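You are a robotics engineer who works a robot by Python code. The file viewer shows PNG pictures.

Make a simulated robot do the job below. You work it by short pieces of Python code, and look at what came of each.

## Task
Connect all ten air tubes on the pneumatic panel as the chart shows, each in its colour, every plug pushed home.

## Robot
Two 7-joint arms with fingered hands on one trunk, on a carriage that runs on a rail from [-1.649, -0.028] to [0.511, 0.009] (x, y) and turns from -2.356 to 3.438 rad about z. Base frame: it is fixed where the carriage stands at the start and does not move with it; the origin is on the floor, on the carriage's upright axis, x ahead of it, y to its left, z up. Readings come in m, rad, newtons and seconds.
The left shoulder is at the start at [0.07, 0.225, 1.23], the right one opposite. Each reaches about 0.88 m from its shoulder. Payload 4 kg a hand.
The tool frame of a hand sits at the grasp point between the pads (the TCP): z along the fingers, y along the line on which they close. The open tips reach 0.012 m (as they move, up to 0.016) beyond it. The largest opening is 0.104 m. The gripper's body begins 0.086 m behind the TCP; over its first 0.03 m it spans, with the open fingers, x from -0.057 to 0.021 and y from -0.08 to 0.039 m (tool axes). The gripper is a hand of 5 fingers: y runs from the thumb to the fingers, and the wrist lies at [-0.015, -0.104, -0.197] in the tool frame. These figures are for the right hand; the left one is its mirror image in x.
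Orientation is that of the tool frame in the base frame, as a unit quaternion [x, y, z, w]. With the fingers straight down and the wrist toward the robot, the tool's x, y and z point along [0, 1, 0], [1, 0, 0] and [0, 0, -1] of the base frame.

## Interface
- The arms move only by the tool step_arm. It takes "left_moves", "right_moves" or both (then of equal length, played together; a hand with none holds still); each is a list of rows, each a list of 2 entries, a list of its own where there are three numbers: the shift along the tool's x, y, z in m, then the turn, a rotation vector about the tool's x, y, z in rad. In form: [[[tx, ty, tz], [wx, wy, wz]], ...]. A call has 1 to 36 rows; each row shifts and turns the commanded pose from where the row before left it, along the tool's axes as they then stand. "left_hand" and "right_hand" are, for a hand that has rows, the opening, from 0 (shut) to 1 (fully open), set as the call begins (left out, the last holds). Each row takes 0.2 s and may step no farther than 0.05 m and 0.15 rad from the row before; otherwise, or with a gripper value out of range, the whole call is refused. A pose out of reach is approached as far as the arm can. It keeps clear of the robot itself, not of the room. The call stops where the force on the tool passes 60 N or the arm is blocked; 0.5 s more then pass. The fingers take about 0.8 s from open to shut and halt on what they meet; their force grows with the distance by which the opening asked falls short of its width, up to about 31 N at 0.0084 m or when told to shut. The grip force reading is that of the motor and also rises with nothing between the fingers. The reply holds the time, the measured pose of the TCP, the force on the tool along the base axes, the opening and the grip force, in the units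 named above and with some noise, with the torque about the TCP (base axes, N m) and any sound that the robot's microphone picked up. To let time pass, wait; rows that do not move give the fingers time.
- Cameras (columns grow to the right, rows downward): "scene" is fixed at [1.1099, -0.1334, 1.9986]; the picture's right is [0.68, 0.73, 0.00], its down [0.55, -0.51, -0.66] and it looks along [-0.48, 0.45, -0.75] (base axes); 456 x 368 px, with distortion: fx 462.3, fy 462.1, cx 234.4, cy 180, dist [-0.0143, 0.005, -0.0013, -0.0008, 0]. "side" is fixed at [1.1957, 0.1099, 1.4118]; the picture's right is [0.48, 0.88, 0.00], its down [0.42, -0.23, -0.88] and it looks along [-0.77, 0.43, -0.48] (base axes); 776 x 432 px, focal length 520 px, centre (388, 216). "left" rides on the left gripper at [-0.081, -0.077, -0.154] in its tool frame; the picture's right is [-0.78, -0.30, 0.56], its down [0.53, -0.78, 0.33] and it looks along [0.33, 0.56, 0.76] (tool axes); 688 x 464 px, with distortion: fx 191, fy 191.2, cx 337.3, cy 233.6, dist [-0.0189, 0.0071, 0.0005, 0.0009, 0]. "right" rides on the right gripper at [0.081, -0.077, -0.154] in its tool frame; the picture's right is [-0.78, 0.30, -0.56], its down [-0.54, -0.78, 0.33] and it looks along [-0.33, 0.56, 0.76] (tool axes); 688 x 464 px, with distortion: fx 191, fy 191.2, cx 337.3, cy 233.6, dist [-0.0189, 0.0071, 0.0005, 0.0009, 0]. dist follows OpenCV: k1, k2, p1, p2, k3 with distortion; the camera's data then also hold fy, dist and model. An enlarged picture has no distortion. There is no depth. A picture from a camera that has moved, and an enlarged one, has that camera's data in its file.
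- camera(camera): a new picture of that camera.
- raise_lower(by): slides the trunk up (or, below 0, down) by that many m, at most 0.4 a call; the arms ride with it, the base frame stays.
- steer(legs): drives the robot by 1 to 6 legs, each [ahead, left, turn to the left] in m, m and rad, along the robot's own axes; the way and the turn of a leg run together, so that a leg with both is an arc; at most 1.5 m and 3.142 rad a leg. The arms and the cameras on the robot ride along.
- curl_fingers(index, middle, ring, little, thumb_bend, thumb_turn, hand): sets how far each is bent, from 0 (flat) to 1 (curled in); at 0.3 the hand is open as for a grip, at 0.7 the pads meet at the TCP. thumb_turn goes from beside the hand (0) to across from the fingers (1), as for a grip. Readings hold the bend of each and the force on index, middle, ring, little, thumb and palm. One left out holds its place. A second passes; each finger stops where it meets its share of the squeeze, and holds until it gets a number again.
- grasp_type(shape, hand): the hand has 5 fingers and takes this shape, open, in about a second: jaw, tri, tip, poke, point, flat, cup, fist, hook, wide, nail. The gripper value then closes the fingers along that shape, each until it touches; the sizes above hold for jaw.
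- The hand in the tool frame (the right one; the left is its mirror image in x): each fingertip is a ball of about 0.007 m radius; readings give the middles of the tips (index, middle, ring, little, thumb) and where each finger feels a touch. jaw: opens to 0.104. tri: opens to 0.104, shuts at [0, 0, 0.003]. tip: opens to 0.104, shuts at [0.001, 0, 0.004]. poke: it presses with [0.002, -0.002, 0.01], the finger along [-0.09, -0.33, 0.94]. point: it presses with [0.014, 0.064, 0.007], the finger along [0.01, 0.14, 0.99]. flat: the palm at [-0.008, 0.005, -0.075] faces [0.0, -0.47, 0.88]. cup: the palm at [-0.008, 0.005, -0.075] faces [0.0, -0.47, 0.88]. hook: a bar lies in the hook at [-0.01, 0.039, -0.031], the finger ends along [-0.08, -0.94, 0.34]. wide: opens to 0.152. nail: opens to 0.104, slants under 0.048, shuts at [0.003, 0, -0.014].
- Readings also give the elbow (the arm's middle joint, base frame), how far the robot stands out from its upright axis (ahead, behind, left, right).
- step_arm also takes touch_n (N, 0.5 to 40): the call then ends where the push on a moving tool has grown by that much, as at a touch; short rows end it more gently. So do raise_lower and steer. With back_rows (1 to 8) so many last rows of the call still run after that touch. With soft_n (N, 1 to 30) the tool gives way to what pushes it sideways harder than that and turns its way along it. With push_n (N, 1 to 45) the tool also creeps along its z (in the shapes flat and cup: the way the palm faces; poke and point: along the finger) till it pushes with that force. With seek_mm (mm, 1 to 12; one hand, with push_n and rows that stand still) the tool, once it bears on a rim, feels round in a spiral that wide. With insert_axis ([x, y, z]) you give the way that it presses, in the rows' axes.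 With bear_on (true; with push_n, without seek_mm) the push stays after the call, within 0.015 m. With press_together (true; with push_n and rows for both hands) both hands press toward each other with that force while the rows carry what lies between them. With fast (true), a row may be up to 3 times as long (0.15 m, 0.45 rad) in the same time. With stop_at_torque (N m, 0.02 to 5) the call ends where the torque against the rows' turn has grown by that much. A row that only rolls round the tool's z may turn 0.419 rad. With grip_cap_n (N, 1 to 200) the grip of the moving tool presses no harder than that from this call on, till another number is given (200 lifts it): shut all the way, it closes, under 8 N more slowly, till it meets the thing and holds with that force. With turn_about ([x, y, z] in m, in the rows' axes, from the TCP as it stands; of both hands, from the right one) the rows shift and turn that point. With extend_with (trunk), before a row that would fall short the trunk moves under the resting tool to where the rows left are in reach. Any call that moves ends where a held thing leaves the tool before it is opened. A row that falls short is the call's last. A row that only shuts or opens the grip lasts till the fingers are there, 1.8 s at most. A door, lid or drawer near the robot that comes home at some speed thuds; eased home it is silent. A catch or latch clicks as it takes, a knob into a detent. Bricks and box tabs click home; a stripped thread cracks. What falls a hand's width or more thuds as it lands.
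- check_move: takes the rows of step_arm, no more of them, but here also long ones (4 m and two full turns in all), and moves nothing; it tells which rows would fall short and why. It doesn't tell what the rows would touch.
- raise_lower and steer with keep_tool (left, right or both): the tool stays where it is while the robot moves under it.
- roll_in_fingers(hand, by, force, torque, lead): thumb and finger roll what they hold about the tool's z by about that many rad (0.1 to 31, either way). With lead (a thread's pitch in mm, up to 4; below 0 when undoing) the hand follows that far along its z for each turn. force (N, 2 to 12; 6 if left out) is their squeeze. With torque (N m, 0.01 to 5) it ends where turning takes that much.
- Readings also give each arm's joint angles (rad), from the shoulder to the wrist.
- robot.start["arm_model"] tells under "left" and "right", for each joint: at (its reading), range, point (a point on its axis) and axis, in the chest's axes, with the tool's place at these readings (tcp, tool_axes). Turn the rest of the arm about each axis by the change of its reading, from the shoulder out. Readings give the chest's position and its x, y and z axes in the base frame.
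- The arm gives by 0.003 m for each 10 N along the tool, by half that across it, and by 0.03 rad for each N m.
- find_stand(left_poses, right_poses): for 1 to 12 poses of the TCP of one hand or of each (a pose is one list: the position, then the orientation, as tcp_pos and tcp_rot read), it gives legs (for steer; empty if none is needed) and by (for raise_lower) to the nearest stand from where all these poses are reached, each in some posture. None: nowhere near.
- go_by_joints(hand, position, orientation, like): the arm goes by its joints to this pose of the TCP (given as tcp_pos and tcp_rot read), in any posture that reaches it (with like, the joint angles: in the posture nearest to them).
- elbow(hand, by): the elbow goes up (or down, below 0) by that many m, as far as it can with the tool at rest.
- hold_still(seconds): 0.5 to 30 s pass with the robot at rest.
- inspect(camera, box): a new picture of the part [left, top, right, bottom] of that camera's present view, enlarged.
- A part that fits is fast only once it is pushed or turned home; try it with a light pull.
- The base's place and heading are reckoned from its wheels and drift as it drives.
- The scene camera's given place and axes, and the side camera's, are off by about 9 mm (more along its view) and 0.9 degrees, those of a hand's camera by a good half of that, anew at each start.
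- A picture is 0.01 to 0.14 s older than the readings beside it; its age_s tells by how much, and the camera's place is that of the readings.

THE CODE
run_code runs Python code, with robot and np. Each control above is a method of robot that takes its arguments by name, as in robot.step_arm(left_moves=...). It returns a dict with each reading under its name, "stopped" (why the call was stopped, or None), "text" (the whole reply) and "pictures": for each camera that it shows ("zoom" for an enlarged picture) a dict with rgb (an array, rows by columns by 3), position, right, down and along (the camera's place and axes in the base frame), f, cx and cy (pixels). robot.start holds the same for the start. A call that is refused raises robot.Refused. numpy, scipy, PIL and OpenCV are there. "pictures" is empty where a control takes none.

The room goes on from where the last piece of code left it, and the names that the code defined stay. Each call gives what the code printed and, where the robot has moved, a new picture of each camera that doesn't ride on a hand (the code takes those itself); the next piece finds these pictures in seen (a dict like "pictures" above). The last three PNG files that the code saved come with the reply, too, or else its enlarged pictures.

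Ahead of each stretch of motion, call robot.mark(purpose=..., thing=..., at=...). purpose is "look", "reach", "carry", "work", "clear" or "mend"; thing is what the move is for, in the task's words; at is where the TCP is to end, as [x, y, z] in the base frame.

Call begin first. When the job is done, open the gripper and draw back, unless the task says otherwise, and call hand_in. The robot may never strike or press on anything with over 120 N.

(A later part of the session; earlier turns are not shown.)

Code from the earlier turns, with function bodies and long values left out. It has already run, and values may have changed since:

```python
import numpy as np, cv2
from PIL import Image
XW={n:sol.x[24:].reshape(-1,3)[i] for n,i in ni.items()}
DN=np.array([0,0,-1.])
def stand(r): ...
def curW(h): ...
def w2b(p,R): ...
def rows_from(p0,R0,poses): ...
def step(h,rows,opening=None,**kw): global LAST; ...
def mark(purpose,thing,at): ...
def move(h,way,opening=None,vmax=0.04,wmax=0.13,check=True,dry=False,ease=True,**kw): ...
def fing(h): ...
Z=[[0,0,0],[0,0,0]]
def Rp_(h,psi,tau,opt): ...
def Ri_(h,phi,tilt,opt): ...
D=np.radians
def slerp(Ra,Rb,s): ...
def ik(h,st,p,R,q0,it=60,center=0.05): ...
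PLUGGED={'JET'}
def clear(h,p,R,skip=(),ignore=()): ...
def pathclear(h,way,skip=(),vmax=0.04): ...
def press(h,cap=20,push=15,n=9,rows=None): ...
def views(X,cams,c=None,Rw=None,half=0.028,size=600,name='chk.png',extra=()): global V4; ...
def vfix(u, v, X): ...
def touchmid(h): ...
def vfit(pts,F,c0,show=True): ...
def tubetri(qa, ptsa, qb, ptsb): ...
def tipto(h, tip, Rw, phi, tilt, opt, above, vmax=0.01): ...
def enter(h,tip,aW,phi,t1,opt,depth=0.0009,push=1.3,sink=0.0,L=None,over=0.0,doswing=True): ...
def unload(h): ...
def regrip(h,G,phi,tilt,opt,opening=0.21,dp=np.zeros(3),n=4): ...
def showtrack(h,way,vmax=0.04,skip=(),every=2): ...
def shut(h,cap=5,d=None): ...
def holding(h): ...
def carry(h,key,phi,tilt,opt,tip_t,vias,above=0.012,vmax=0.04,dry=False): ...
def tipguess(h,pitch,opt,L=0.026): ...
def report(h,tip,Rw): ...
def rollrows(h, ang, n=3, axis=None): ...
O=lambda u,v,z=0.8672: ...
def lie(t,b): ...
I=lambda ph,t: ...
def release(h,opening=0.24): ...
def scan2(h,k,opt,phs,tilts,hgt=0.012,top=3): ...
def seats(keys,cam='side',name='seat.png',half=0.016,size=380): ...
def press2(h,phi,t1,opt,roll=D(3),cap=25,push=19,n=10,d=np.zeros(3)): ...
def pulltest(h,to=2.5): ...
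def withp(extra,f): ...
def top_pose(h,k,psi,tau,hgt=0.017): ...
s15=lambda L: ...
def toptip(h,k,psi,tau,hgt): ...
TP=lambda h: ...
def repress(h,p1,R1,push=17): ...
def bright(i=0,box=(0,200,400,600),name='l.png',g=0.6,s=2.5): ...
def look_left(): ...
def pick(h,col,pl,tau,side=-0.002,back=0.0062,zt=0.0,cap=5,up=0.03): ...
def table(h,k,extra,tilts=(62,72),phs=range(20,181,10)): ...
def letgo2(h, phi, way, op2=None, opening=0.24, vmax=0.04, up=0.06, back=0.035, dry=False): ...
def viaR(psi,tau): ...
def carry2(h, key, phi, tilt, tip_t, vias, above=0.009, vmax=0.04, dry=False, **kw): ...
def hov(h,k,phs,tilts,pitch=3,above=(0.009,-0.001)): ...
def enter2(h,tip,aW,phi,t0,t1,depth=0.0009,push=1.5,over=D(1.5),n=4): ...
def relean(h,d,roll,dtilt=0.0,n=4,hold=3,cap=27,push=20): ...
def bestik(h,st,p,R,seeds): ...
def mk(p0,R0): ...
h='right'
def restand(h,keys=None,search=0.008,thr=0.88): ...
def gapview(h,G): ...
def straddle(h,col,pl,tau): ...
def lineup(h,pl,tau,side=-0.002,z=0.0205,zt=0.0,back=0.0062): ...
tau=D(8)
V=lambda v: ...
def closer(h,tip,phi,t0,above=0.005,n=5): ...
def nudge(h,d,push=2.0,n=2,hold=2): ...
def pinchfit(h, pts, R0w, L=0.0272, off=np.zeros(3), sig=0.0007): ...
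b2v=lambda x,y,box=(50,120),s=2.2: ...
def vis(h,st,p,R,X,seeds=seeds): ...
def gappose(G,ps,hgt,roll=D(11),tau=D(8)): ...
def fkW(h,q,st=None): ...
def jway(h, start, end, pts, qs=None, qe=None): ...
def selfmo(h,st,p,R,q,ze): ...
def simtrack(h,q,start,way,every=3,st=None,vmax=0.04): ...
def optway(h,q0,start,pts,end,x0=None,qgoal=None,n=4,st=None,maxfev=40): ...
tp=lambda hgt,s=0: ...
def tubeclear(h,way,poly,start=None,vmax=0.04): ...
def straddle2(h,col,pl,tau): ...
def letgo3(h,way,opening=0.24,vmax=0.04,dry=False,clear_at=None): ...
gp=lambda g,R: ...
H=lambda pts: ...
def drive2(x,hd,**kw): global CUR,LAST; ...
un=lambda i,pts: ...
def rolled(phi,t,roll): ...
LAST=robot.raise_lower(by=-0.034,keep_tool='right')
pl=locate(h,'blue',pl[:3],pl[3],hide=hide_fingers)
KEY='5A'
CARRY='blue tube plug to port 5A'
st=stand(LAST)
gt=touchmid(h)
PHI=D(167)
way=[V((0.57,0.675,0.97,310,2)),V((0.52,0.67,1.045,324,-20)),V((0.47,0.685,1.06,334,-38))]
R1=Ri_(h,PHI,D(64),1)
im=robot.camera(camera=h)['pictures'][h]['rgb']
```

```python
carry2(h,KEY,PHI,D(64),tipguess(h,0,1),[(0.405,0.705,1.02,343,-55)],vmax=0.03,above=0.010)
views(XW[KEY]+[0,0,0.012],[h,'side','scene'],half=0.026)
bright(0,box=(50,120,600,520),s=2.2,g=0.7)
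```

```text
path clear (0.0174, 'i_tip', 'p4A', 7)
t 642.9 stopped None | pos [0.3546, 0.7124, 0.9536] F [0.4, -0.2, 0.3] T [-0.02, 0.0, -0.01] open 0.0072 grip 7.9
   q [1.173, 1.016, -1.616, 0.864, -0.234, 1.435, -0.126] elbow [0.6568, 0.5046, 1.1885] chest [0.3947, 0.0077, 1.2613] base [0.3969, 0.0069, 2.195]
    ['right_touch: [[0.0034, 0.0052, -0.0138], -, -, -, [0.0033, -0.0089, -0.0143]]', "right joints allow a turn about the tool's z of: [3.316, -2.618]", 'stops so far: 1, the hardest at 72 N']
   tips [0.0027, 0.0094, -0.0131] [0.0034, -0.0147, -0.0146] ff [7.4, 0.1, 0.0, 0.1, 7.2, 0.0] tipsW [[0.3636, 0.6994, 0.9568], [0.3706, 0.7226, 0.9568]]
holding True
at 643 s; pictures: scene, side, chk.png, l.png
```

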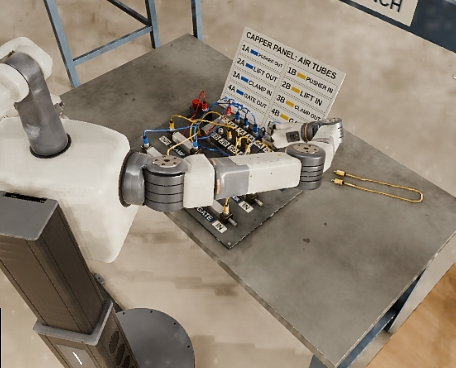

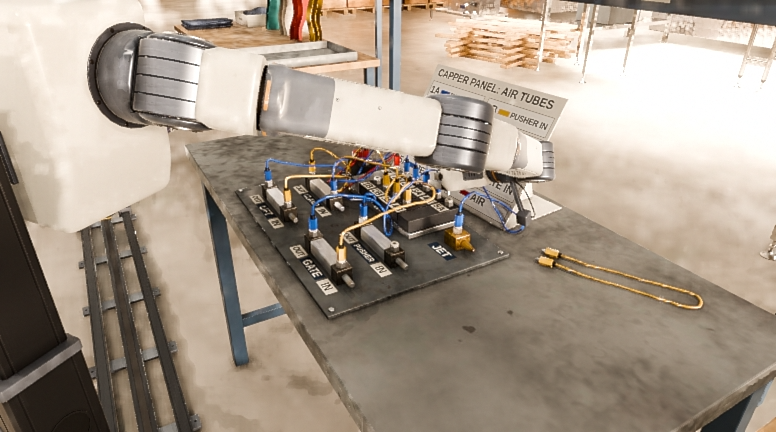

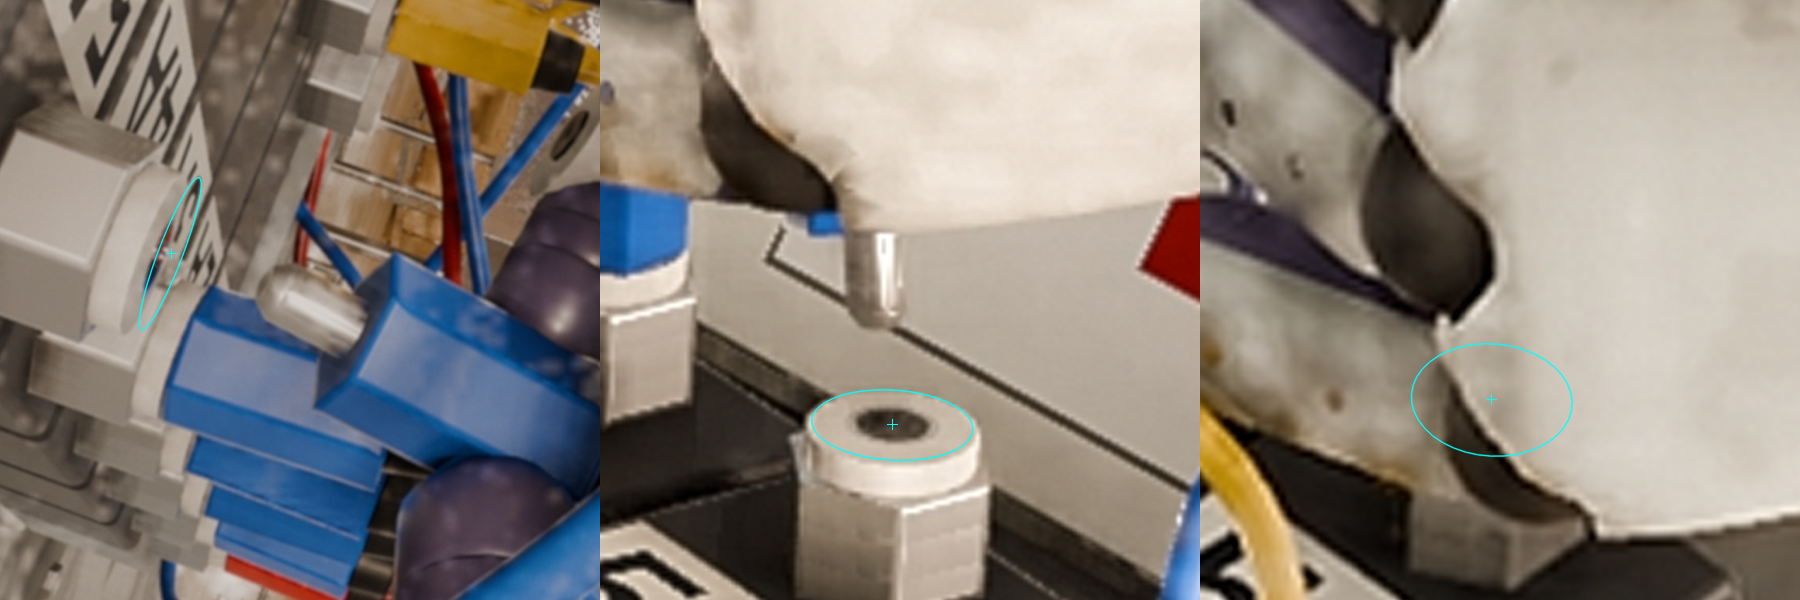

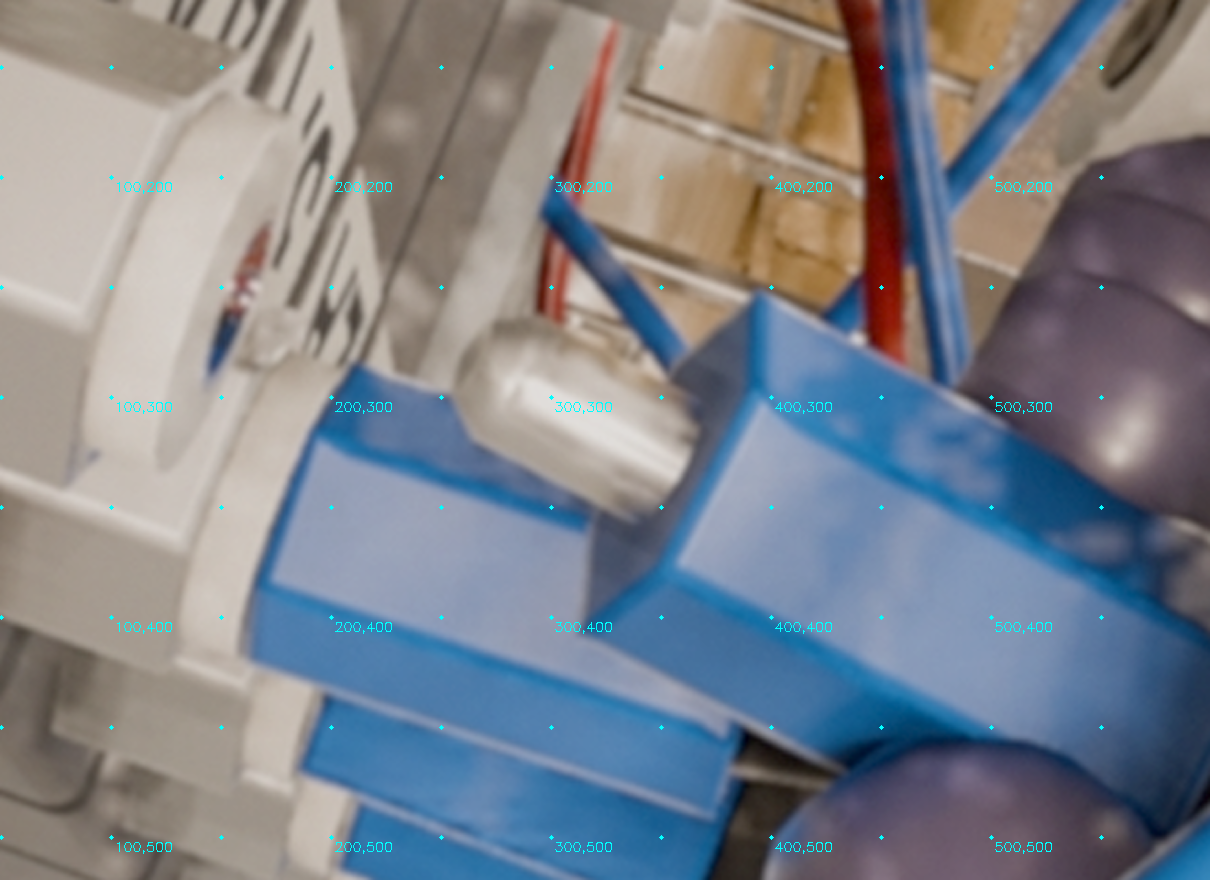

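```python
vfix(*b2v(238,301),XW[KEY]); vfix(892,424,XW[KEY])
p,R=curW(h)
pts=[('tip',*b2v(474,372)),('tip',877,320)]+[('front',*b2v(*u)) for u in [(760,292),(759,392),(668,565),(586,630),(592,515),(676,371)]]+[('rear',*b2v(1160,838))]
cW,Rw,tip=vfit(pts,R@Rp_(h,0,D(3),1).T,p+R@tipguess(h,3,1,0.005)); report(h,tip,Rw)
print(((p+R@touchmid(h)-XW[KEY])*1000).round(1))
```

```text
res [[-0.0, -0.4], [-0.2, 0.2], [0.1, -0.3], [0.1, 0.0], [-0.1, 0.6], [-0.3, 0.6], [-0.2, 0.7], [-0.0, -0.5], [0.8, 0.0]]
tip-port [-1.7 -1.3  9.4] a [ 0.325 -0.049 -0.944] lean 19.2
L 0.026 pinch off axis [-0.0007  0.001  -0.0003] a_t [ 0.993 -0.026  0.114] pitch 6.5 corner in tool [-0.07 -0.9   0.44]
[-10.9   1.   33.7]
at 643 s; pictures: chk.png
```

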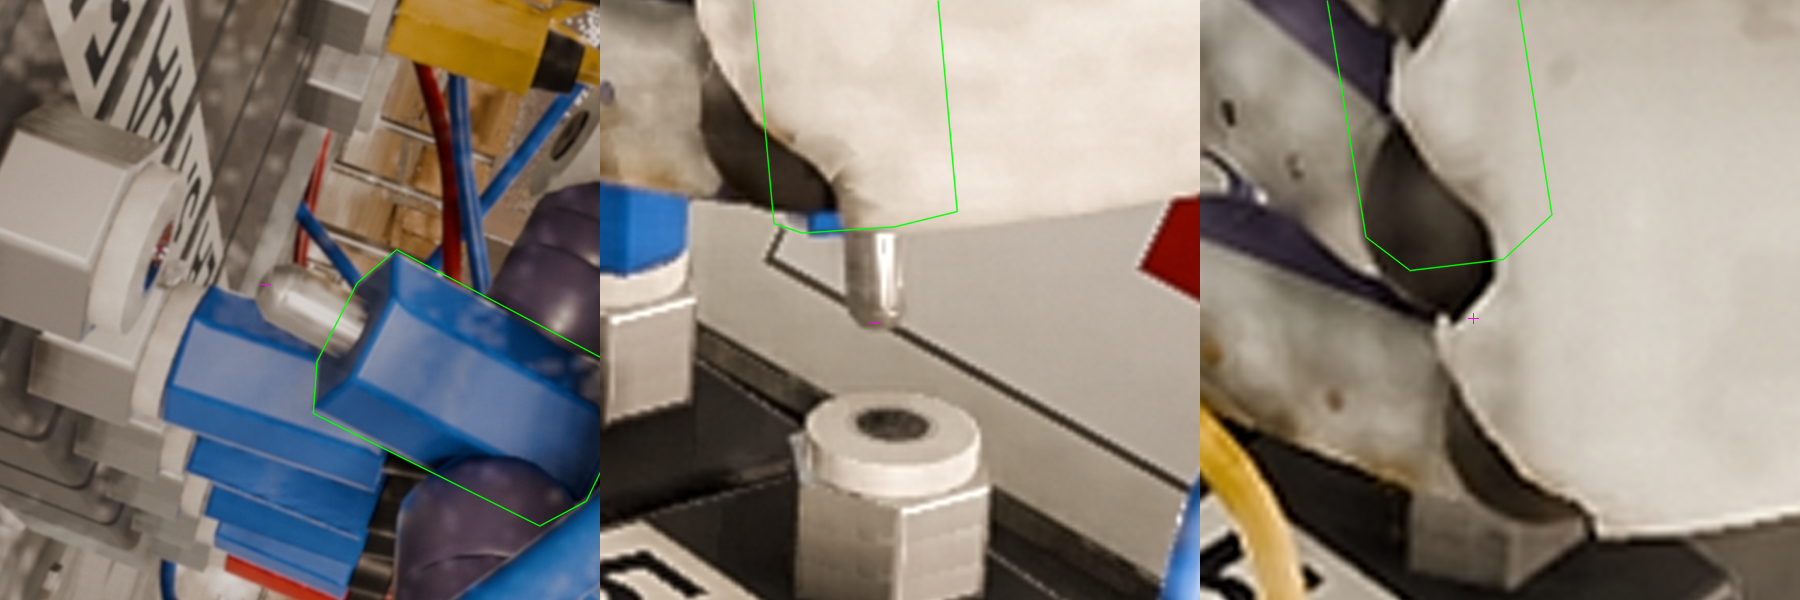

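```python
Rt=curW(h)[1].T@Rw
mark('carry',CARRY,curW(h)[0]+[0.006,0.001,-0.009])
tt=closer(h,tip,PHI,D(73),above=-0.0021); fing(h)
views(XW[KEY]+[0,0,0.006],[h],half=0.018)
p,R=curW(h); print(((p+R@touchmid(h)-XW[KEY])*1000).round(1),((p+R@tt-XW[KEY])*1000).round(1),(R@Rt)[:,0])
```

```text
clear (0.0189, 'i_tip', 'p4A')
t 644.3 stopped None | pos [0.3579, 0.7117, 0.9474] F [0.7, 0.2, 1.6] T [-0.01, -0.04, 0.0] open 0.0072 grip 7.7
   q [1.072, 0.983, -1.553, 0.771, -0.136, 1.506, -0.291] elbow [0.649, 0.4965, 1.1628] chest [0.3948, 0.0072, 1.2614] base [0.3969, 0.0069, 2.195]
    ['right_touch: [[0.0032, 0.0052, -0.0141], -, -, -, [0.0029, -0.0081, -0.0149]]', "right joints allow a turn about the tool's z of: [3.491, -2.094]", 'stops so far: 1, the hardest at 72 N']
   tips [0.0027, 0.0094, -0.0131] [0.0034, -0.0147, -0.0146] ff [7.3, 0.0, 0.1, 0.0, 7.5, 0.1] tipsW [[0.3672, 0.6986, 0.9486], [0.3742, 0.7218, 0.9485]]
[-7.1 -0.3 25.8] [-1.8 -1.2 -0. ] [ 0.185  -0.0135 -0.9826]
at 644 s; pictures: scene, side, chk.png
```

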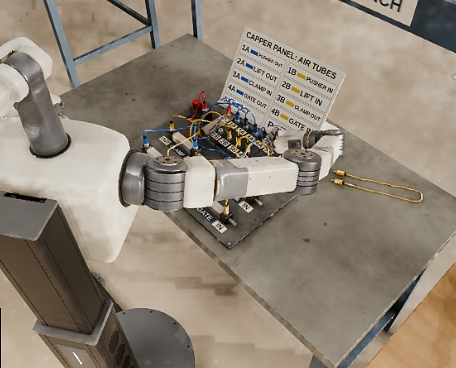

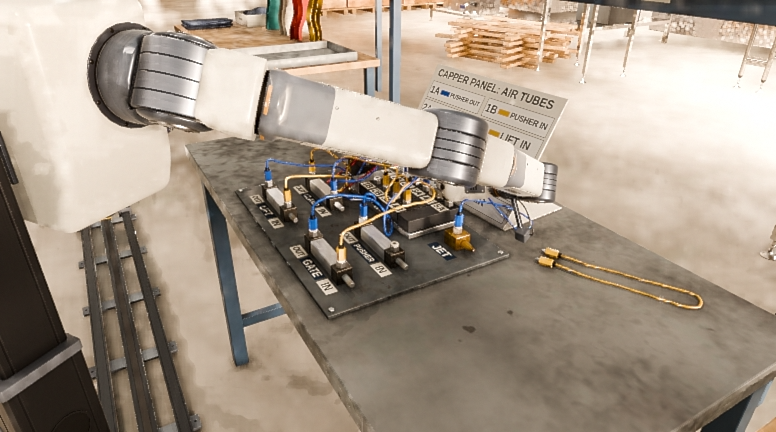

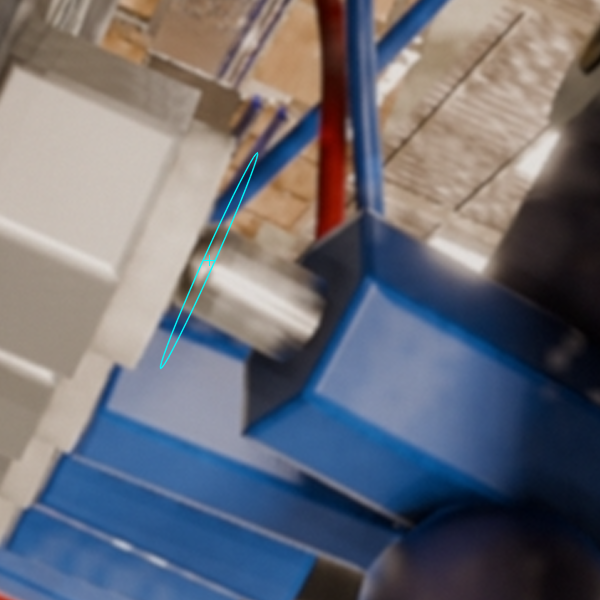

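```python
mark('work','plug into port '+KEY,curW(h)[0]+[0.006,0,-0.012])
def ease_in(h,d,R1=None,push=2.5,n=3):
    p0,R0=curW(h); gt=touchmid(h); g0=p0+R0@gt; R1=R0 if R1 is None else R1; poses=[]
    for s in np.linspace(0,1,n+1)[1:]:
        R=slerp(R0,R1,s); poses.append((g0+s*np.array(d)-R@gt,R))
    step(h,rows_from(p0,R0,poses)+[Z],push_n=push,insert_axis=[float(v) for v in R0.T@DN]); fing(h)
    views(XW[KEY]+[0,0,0.006],[h],half=0.018)
    p,R=curW(h); print(((p+R@touchmid(h)-XW[KEY])*1000).round(1))
ease_in(h,[0.0042,-0.0012,0])
```

```text
t 645.3 stopped None | pos [0.3631, 0.711, 0.9465] F [-1.6, 0.2, 2.5] T [0.0, -0.07, -0.01] open 0.0071 grip 7.8
   q [1.07, 0.991, -1.553, 0.777, -0.138, 1.51, -0.293] elbow [0.6523, 0.4997, 1.1616] chest [0.3947, 0.0072, 1.2613] base [0.3969, 0.0069, 2.195]
    ['right_touch: [[0.0032, 0.0057, -0.0137], -, -, -, [0.0032, -0.0081, -0.0138]]', "right joints allow a turn about the tool's z of: [3.491, -2.094]", 'stops so far: 1, the hardest at 72 N']
   tips [0.0027, 0.0094, -0.0131] [0.0034, -0.0147, -0.0146] ff [7.4, 0.0, 0.0, 0.1, 7.2, 0.0] tipsW [[0.3724, 0.698, 0.9478], [0.3794, 0.7211, 0.9476]]
[-2.6 -1.  24.5]
at 645 s; pictures: scene, side, chk.png
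```

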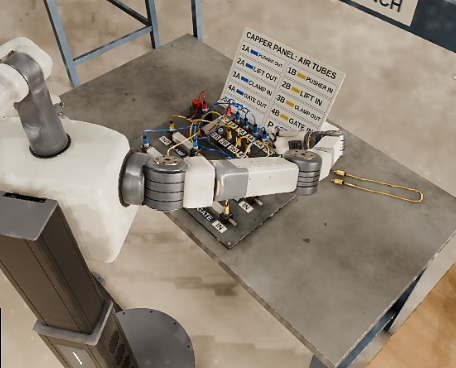

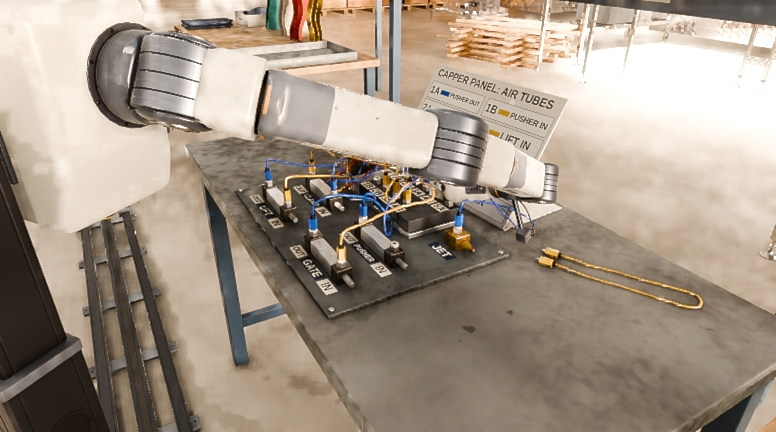

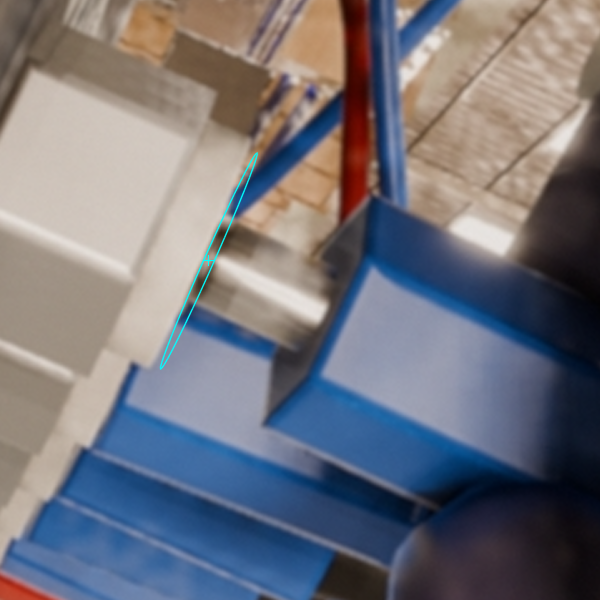

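```python
ok=press2(h,PHI,D(71),1,roll=D(3),d=np.array([0.0015,-0.0016,0])); print(ok,[l for l in LAST['text'].split('\n') if 'heard' in l])
views(XW[KEY]+[0,0,0.008],[h],half=0.02)
```

```text
clear at home (0.0158, 'cam', 'panel')
t 647.4 stopped None | pos [0.3626, 0.7093, 0.9398] F [-1.9, -2.1, 18.0] T [-0.14, -0.24, -0.03] open 0.0058 grip 24.8
   q [1.058, 0.953, -1.555, 0.705, -0.127, 1.557, -0.251] elbow [0.6408, 0.5005, 1.1546] chest [0.3941, 0.0025, 1.2613] base [0.3969, 0.0069, 2.195]
    ['right_touch: [[0.0031, 0.0057, -0.0138], -, -, -, [-0.0015, -0.0058, -0.0165]]', "right joints allow a turn about the tool's z of: [3.491, -2.094]", 'stops so far: 1, the hardest at 72 N']
   tips [0.0037, 0.0097, -0.0126] [-0.0019, -0.0105, -0.0172] ff [22.3, 0.1, 0.1, 0.0, 22.7, 0.1] tipsW [[0.3716, 0.696, 0.9409], [0.3787, 0.7155, 0.9466]]
moved [-0.5 -1.7 -6.7]
False []
at 647 s; pictures: scene, side, chk.png
```

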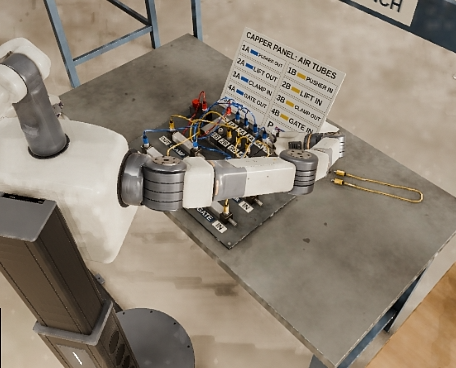

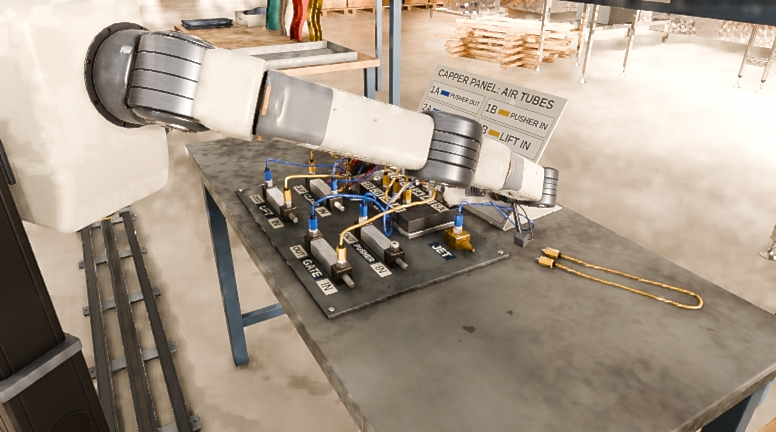

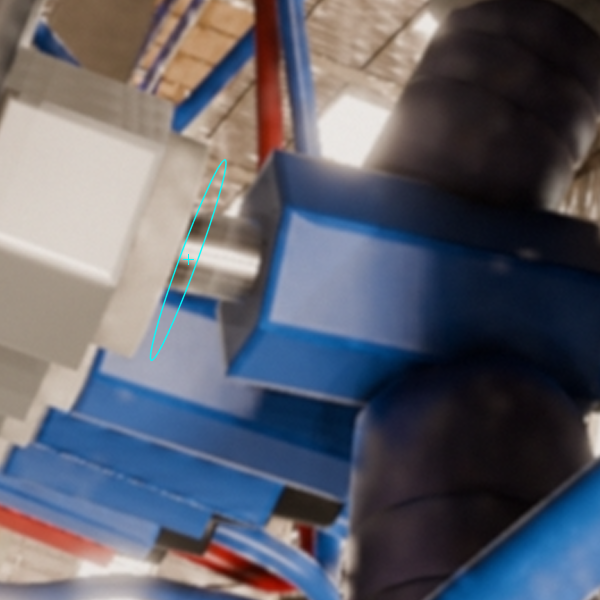

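```python
rows=relean(h,np.array([0.0024,0.0026,0]),D(2.5),D(0),n=4,hold=4)
ok=press(h,27,20,rows=rows); print(ok)
views(XW[KEY]+[0,0,0.008],[h],half=0.02)
```

```text
tilt 71.2 clear at home (0.0091, 'cam', 'panel')
t 649.3 stopped None | pos [0.3654, 0.7119, 0.9351] F [-2.7, -2.6, 18.5] T [-0.19, -0.25, -0.07] open 0.0057 grip 27.3
   q [1.038, 0.894, -1.546, 0.583, -0.101, 1.642, -0.234] elbow [0.6256, 0.5047, 1.1459] chest [0.3938, 0.0022, 1.2614] base [0.3969, 0.0069, 2.195]
    ['right_touch: [[0.0025, 0.0076, -0.0141], -, -, -, [-0.0001, -0.0057, -0.0162]]', "right joints allow a turn about the tool's z of: [3.491, -2.094]", 'heard: snap', 'stops so far: 1, the hardest at 72 N']
   tips [0.003, 0.0097, -0.0125] [-0.0008, -0.0108, -0.0173] ff [26.2, 0.0, 0.1, 0.0, 24.7, 0.0] tipsW [[0.3742, 0.6988, 0.9373], [0.3821, 0.7185, 0.9402]]
moved [ 2.8  2.6 -4.7]
True
at 649 s; pictures: scene, side, chk.png
```

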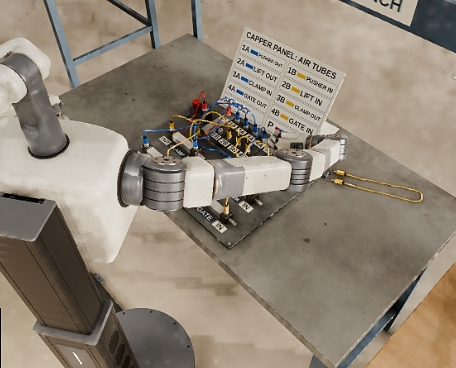

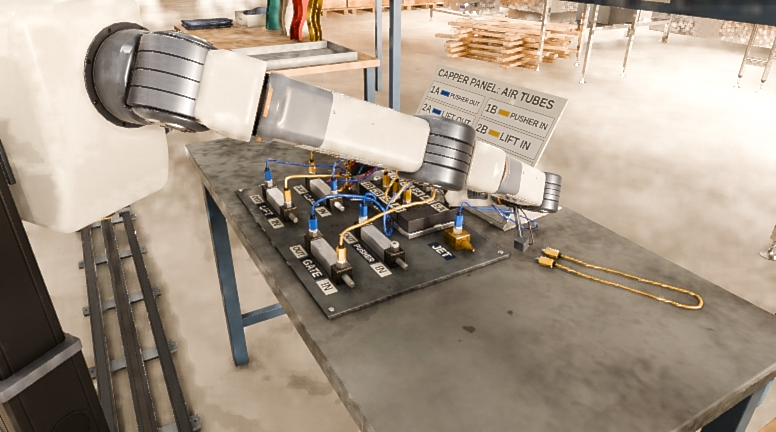

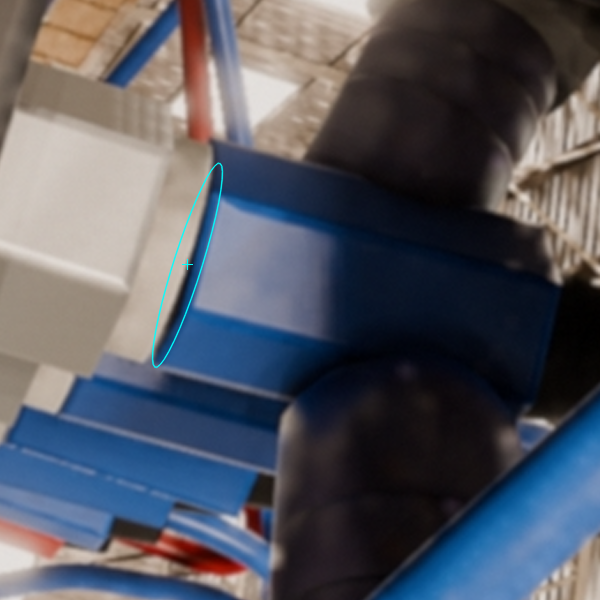

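```python
pulltest(h,3); PLUGGED.add(KEY)
views(XW[KEY]+[0,0,0.008],[h],half=0.02,name='c1.png')
views(np.array([0.51,0.745,0.94]),['side','scene'],half=0.085,size=800,name='c3.png')
im=robot.camera(camera=h)['pictures'][h]['rgb']; Image.fromarray(cv2.resize(im,None,fx=1.8,fy=1.8,interpolation=cv2.INTER_CUBIC)).save('c2.png')
```

```text
t 650.3 stopped None | pos [0.3645, 0.7117, 0.9363] F [-4.4, -1.6, 0.9] T [-0.03, -0.04, -0.04] open 0.0056 grip 26.7
   q [1.045, 0.92, -1.545, 0.634, -0.11, 1.616, -0.222] elbow [0.6337, 0.503, 1.154] chest [0.3944, 0.0059, 1.2605] base [0.3969, 0.0069, 2.195]
    ['right_touch: [[0.0034, 0.0055, -0.0135], -, -, -, [0.0012, -0.0067, -0.0149]]', "right joints allow a turn about the tool's z of: [3.316, -2.269]", 'stops so far: 1, the hardest at 72 N']
moved [-0.9 -0.2  1.2]
t 651.0 stopped None | pos [0.3646, 0.7118, 0.9367] F [-2.0, -1.5, -1.3] T [0.04, 0.09, -0.06] open 0.0056 grip 27.3
   q [1.045, 0.923, -1.543, 0.639, -0.11, 1.614, -0.22] elbow [0.6332, 0.5011, 1.1505] chest [0.3938, 0.0063, 1.2614] base [0.3969, 0.0069, 2.195]
    ['right_touch: [[0.0033, 0.0055, -0.0129], -, -, -, [0.0017, -0.0071, -0.0161]]', "right joints allow a turn about the tool's z of: [3.316, -2.269]", 'stops so far: 1, the hardest at 72 N']
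moved [0.1 0.1 0.4]
t 651.7 stopped None | pos [0.3646, 0.7131, 0.9379] F [-2.8, -0.9, -3.6] T [-0.01, 0.04, -0.03] open 0.0056 grip 26.8
   q [1.047, 0.925, -1.543, 0.642, -0.112, 1.614, -0.22] elbow [0.633, 0.4986, 1.1515] chest [0.3938, 0.0067, 1.2614] base [0.3969, 0.0069, 2.195]
    ['right_touch: [[0.0039, 0.0058, -0.0124], -, -, -, [0.0023, -0.0073, -0.0152]]', "right joints allow a turn about the tool's z of: [3.316, -2.269]", 'stops so far: 1, the hardest at 72 N']
moved [-0.   1.3  1.2]
at 652 s; pictures: scene, side, c1.png, c3.png, c2.png
```

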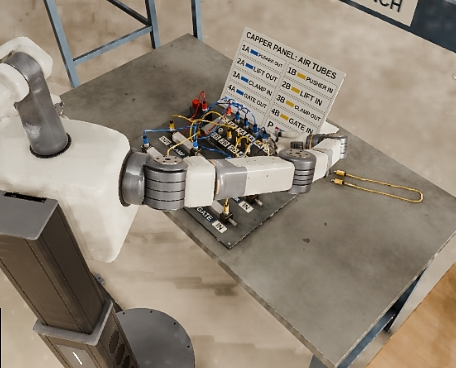

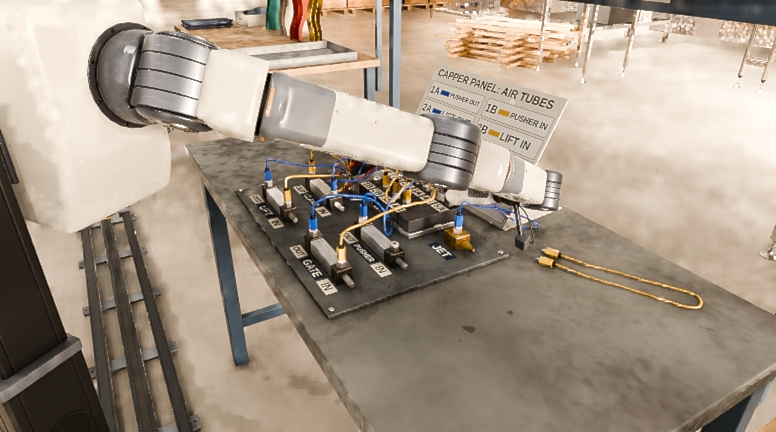

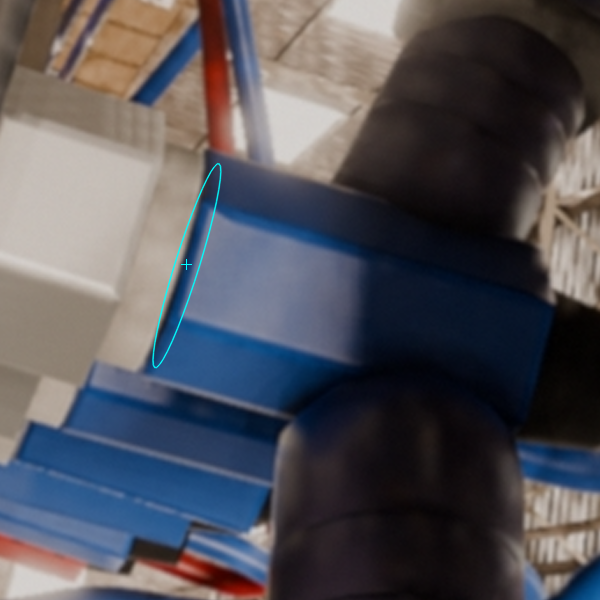

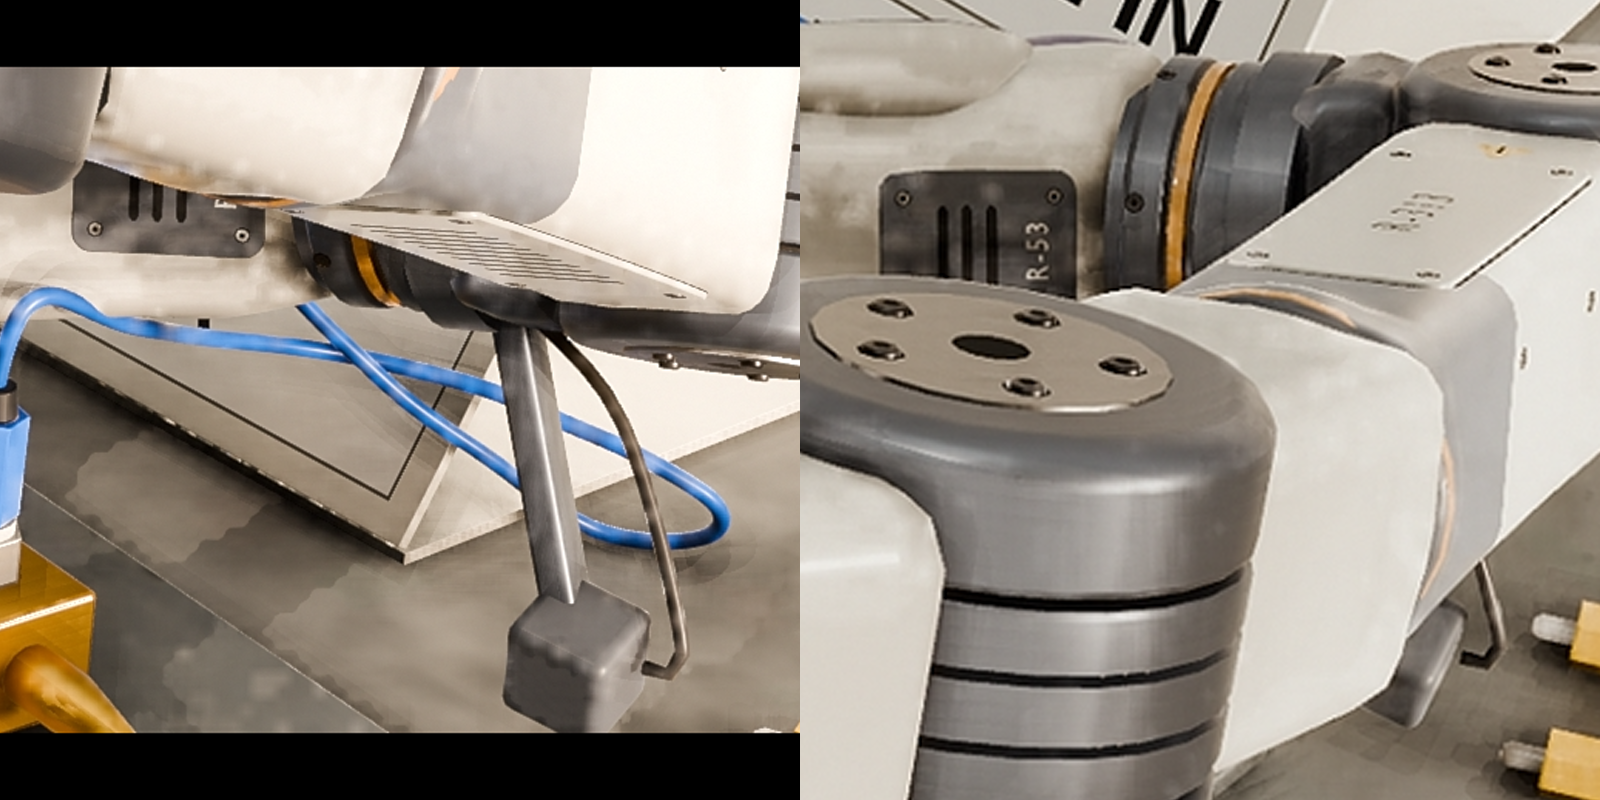

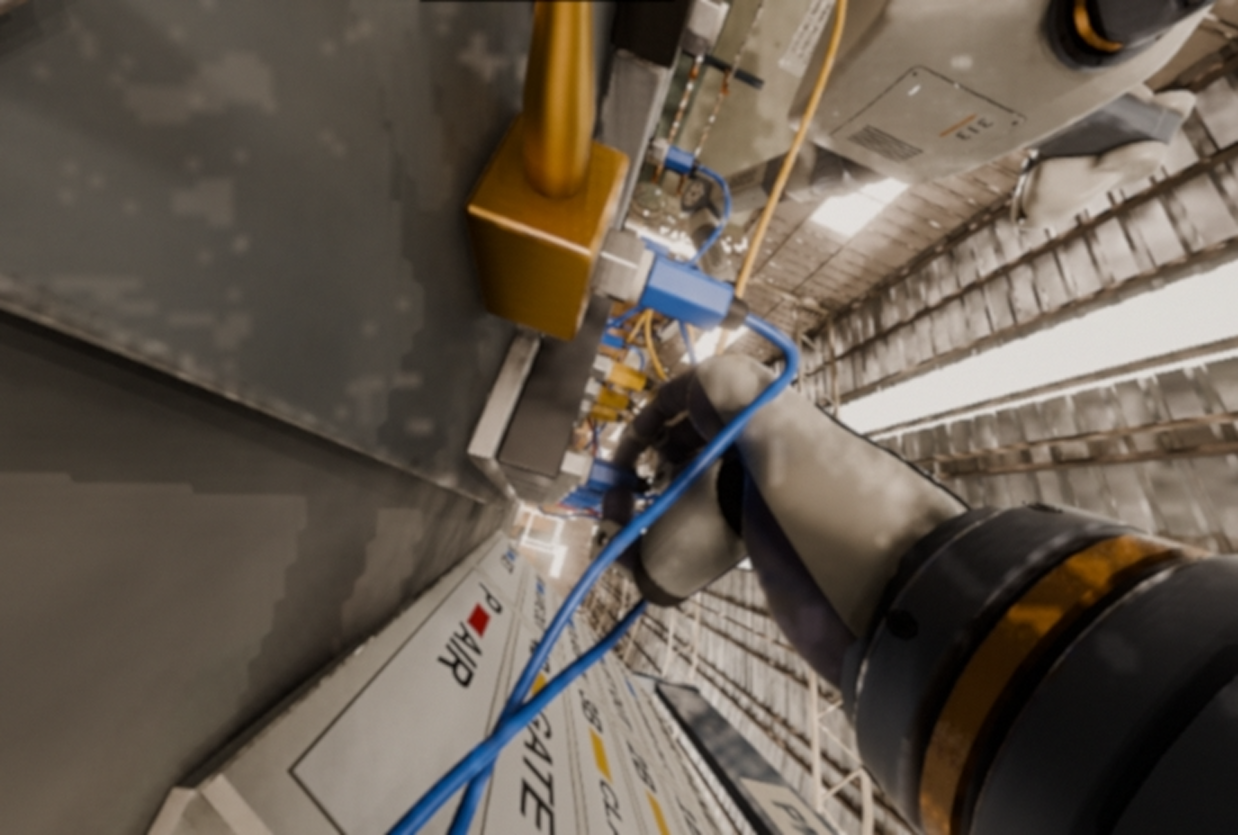

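```python
NEXT='blue plug in JET (stands 1 mm proud)'
gt=np.array([0.003,-0.0015,-0.0142]); st=stand(LAST)
for ph in range(120,181,10):
    out=[]
    for t in (55,62,68):
        R=Ri_(h,D(ph),D(t),1); p=XW['JET']+[0,0,0.015]-R@gt
        q,e,m,_=ik(h,st,*w2b(p,R),np.array(LAST[h+'_joint angles']),it=60,center=0.03)
        out.append((clear(h,p,R,skip=('JET',)),float(round(m,2))))
    print(ph,*out)
```

```text
120 ((0.024, 'i_tip', 'jet'), 0.81) ((0.024, 'i_dip', 'jet'), 0.81) ((0.0235, 'i_dip', 'jet'), 0.82)
130 ((0.024, 'i_tip', 'jet'), 0.93) ((0.024, 'i_tip', 'jet'), 0.94) ((0.0236, 'i_dip', 'jet'), 0.95)
140 ((0.024, 'i_tip', 'jet'), 1.06) ((0.024, 'i_tip', 'jet'), 1.07) ((0.0239, 'i_dip', 'jet'), 1.09)
150 ((0.024, 'i_tip', 'jet'), 0.93) ((0.024, 'i_tip', 'jet'), 0.91) ((0.024, 'i_tip', 'jet'), 0.88)
160 ((0.024, 'i_tip', 'jet'), 0.71) ((0.024, 'i_tip', 'jet'), 0.69) ((0.024, 'i_tip', 'jet'), 0.65)
170 ((0.024, 'i_tip', 'jet'), 0.5) ((0.024, 'i_tip', 'jet'), 0.47) ((0.024, 'i_tip', 'jet'), 0.42)
180 ((0.024, 'i_tip', 'jet'), 0.3) ((0.024, 'i_tip', 'jet'), 0.25) ((0.024, 'i_tip', 'jet'), 0.19)
at 652 s; pictures: none, as the robot has not moved
```

```python
p0,R0=curW(h); b=np.array([np.cos(PHI),np.sin(PHI),0])
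PJ=D(150); RJ=Ri_(h,PJ,D(62),1); pJ=XW['JET']+[0,0,0.0158]-RJ@gt; bj=np.array([np.cos(PJ),np.sin(PJ),0])
Rm=Ri_(h,D(158),D(52),1)
way=[(p0-0.018*b+[0,0,0.014],slerp(R0,Rm,0.1)),(p0-0.055*b+[0,0,0.065],slerp(R0,Rm,0.6)),(np.array([0.49,0.665,1.02]),Rm),(pJ-0.055*bj+[0,0,0.05],slerp(Rm,RJ,0.7)),(pJ-0.03*bj+[0,0,0.012],RJ),(pJ,RJ)]
print(pathclear(h,way,skip=(KEY,'JET'),vmax=0.035)); showtrack(h,way,0.035,skip=(KEY,),every=1); print(move(h,way,vmax=0.035,dry=True))
```

```text
(0.0248, 'i_tip', 'jet', 10)
0 [0.373 0.71  0.945] (0.0166, 'i_mcp', 'pJET') [ 1.04  0.98 -1.51  0.71 -0.15  1.59 -0.19] 0.0 0.42 [0.65 0.5  1.16]
1 [0.39  0.706 0.965] (0.0306, 'i_mcp', 'pJET') [ 1.07  1.09 -1.48  0.88 -0.21  1.51 -0.1 ] 0.0 0.5 [0.68 0.49 1.18]
2 [0.407 0.702 0.995] (0.0603, 'i_dip', 'pJET') [ 1.12  1.22 -1.47  1.06 -0.3   1.42  0.04] 0.0 0.59 [0.72 0.48 1.2 ]
3 [0.432 0.695 1.009] (0.0613, 'i_dip', 'pJET') [ 1.14  1.31 -1.44  1.16 -0.36  1.39  0.13] 0.0 0.62 [0.74 0.46 1.22]
4 [0.465 0.68  1.017] (0.0657, 'i_tip', 'pJET') [ 1.12  1.42 -1.42  1.26 -0.4   1.37  0.18] 0.0 0.63 [0.77 0.44 1.23]
5 [0.49  0.665 1.02 ] (0.0748, 'i_tip', 'pJET') [ 1.1   1.5  -1.39  1.35 -0.44  1.35  0.22] 0.0 0.66 [0.79 0.42 1.25]
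6 [0.501 0.65  0.996] (0.062, 'i_tip', 'pJET') [ 0.97  1.57 -1.42  1.43 -0.29  1.23  0.04] 0.0 0.78 [0.8  0.41 1.25]
7 [0.501 0.648 0.963] (0.0441, 'i_tip', 'pJET') [ 0.87  1.55 -1.45  1.42 -0.15  1.16 -0.13] 0.0 0.85 [0.8  0.41 1.25]
8 [0.482 0.658 0.937] (0.0164, 'i_tip', 'pJET') [ 0.81  1.47 -1.43  1.36 -0.09  1.11 -0.21] 0.0 0.9 [0.78 0.42 1.23]
9 [0.465 0.668 0.927] (-0.0013, 'i_tip', 'pJET') [ 0.8   1.41 -1.4   1.32 -0.12  1.1  -0.19] 0.0 0.91 [0.77 0.43 1.21]
10 [0.456 0.674 0.925] (-0.006, 'i_tip', 'pJET') [ 0.78  1.39 -1.36  1.3  -0.14  1.09 -0.17] 0.0 0.91 [0.77 0.44 1.21]
11 rows; check: every row is in reach
right fingertips at the last pose, as now bent (base frame): [[0.466, 0.658, 0.927], [0.502, 0.651, 0.959], [0.502, 0.654, 0.977], [0.501, 0.654, 0.991], [0.478, 0.675, 0.931]]
True
at 652 s; pictures: scene, side
```

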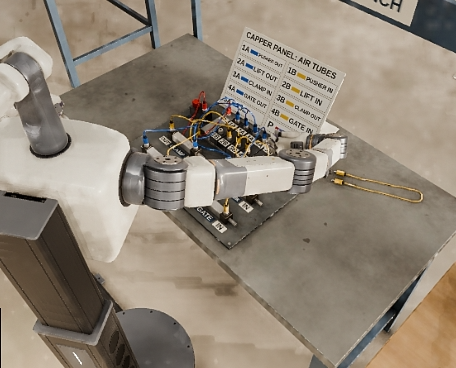

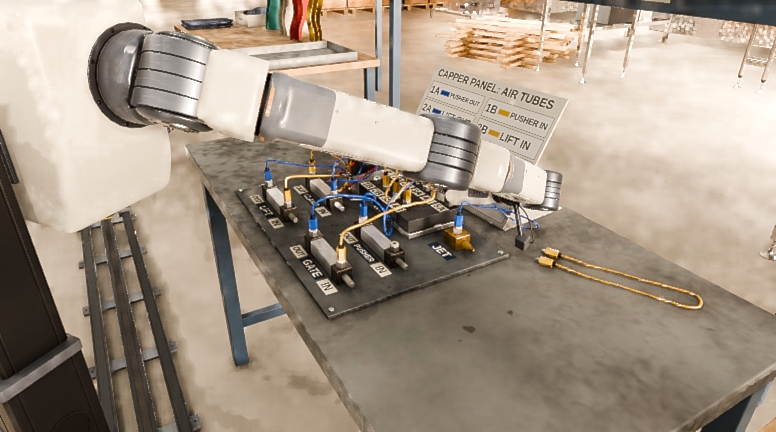

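```python
dz=LAST[h+'_wrist_force'][2]/2000
mark('clear','plug in '+KEY,way[1][0])
step(h,[[[float(v) for v in R0.T@np.array([0,0,min(dz,0)])],[0,0,0]],Z],opening=0.24)
mark('reach',NEXT,pJ); move(h,way[:-1],vmax=0.035); fing(h)
views(XW['JET']+[0,0,0.015],[h,'side'],half=0.035)
im=robot.camera(camera=h)['pictures'][h]['rgb']; Image.fromarray(cv2.resize(im,None,fx=1.6,fy=1.6,interpolation=cv2.INTER_CUBIC)).save('c2.png')
seats(['4A','5A','JET'])
```

```text
t 652.6 stopped None | pos [0.3673, 0.7124, 0.9373] F [-0.4, 0.7, 0.9] T [0.01, -0.06, -0.04] open 0.029 grip 0.1
   q [1.045, 0.923, -1.543, 0.634, -0.112, 1.618, -0.222] elbow [0.633, 0.4986, 1.1515] chest [0.394, 0.0055, 1.2619] base [0.3969, 0.0069, 2.195]
    ["right joints allow a turn about the tool's z of: [3.316, -2.269]", 'stops so far: 1, the hardest at 72 N']
t 655.1 stopped None | pos [0.4839, 0.6572, 0.9349] F [1.5, 0.0, -0.4] T [-0.05, -0.04, 0.01] open 0.0247 grip 0.1
   q [1.033, 1.47, -1.686, 1.356, -0.054, 1.107, -0.241] elbow [0.778, 0.4284, 1.2299] chest [0.3941, 0.0056, 1.2619] base [0.3969, 0.0069, 2.195]
    ["right joints allow a turn about the tool's z of: [3.316, -2.269]", 'stops so far: 1, the hardest at 72 N']
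   tips [0.0021, 0.0201, -0.0135] [0.0023, -0.0197, -0.0154] ff [0.0, 0.0, 0.0, 0.1, 0.0, 0.0] tipsW [[0.4835, 0.6328, 0.9394], [0.5051, 0.6663, 0.9402]]
at 655 s; pictures: scene, side, chk.png, c2.png, seat.png
```

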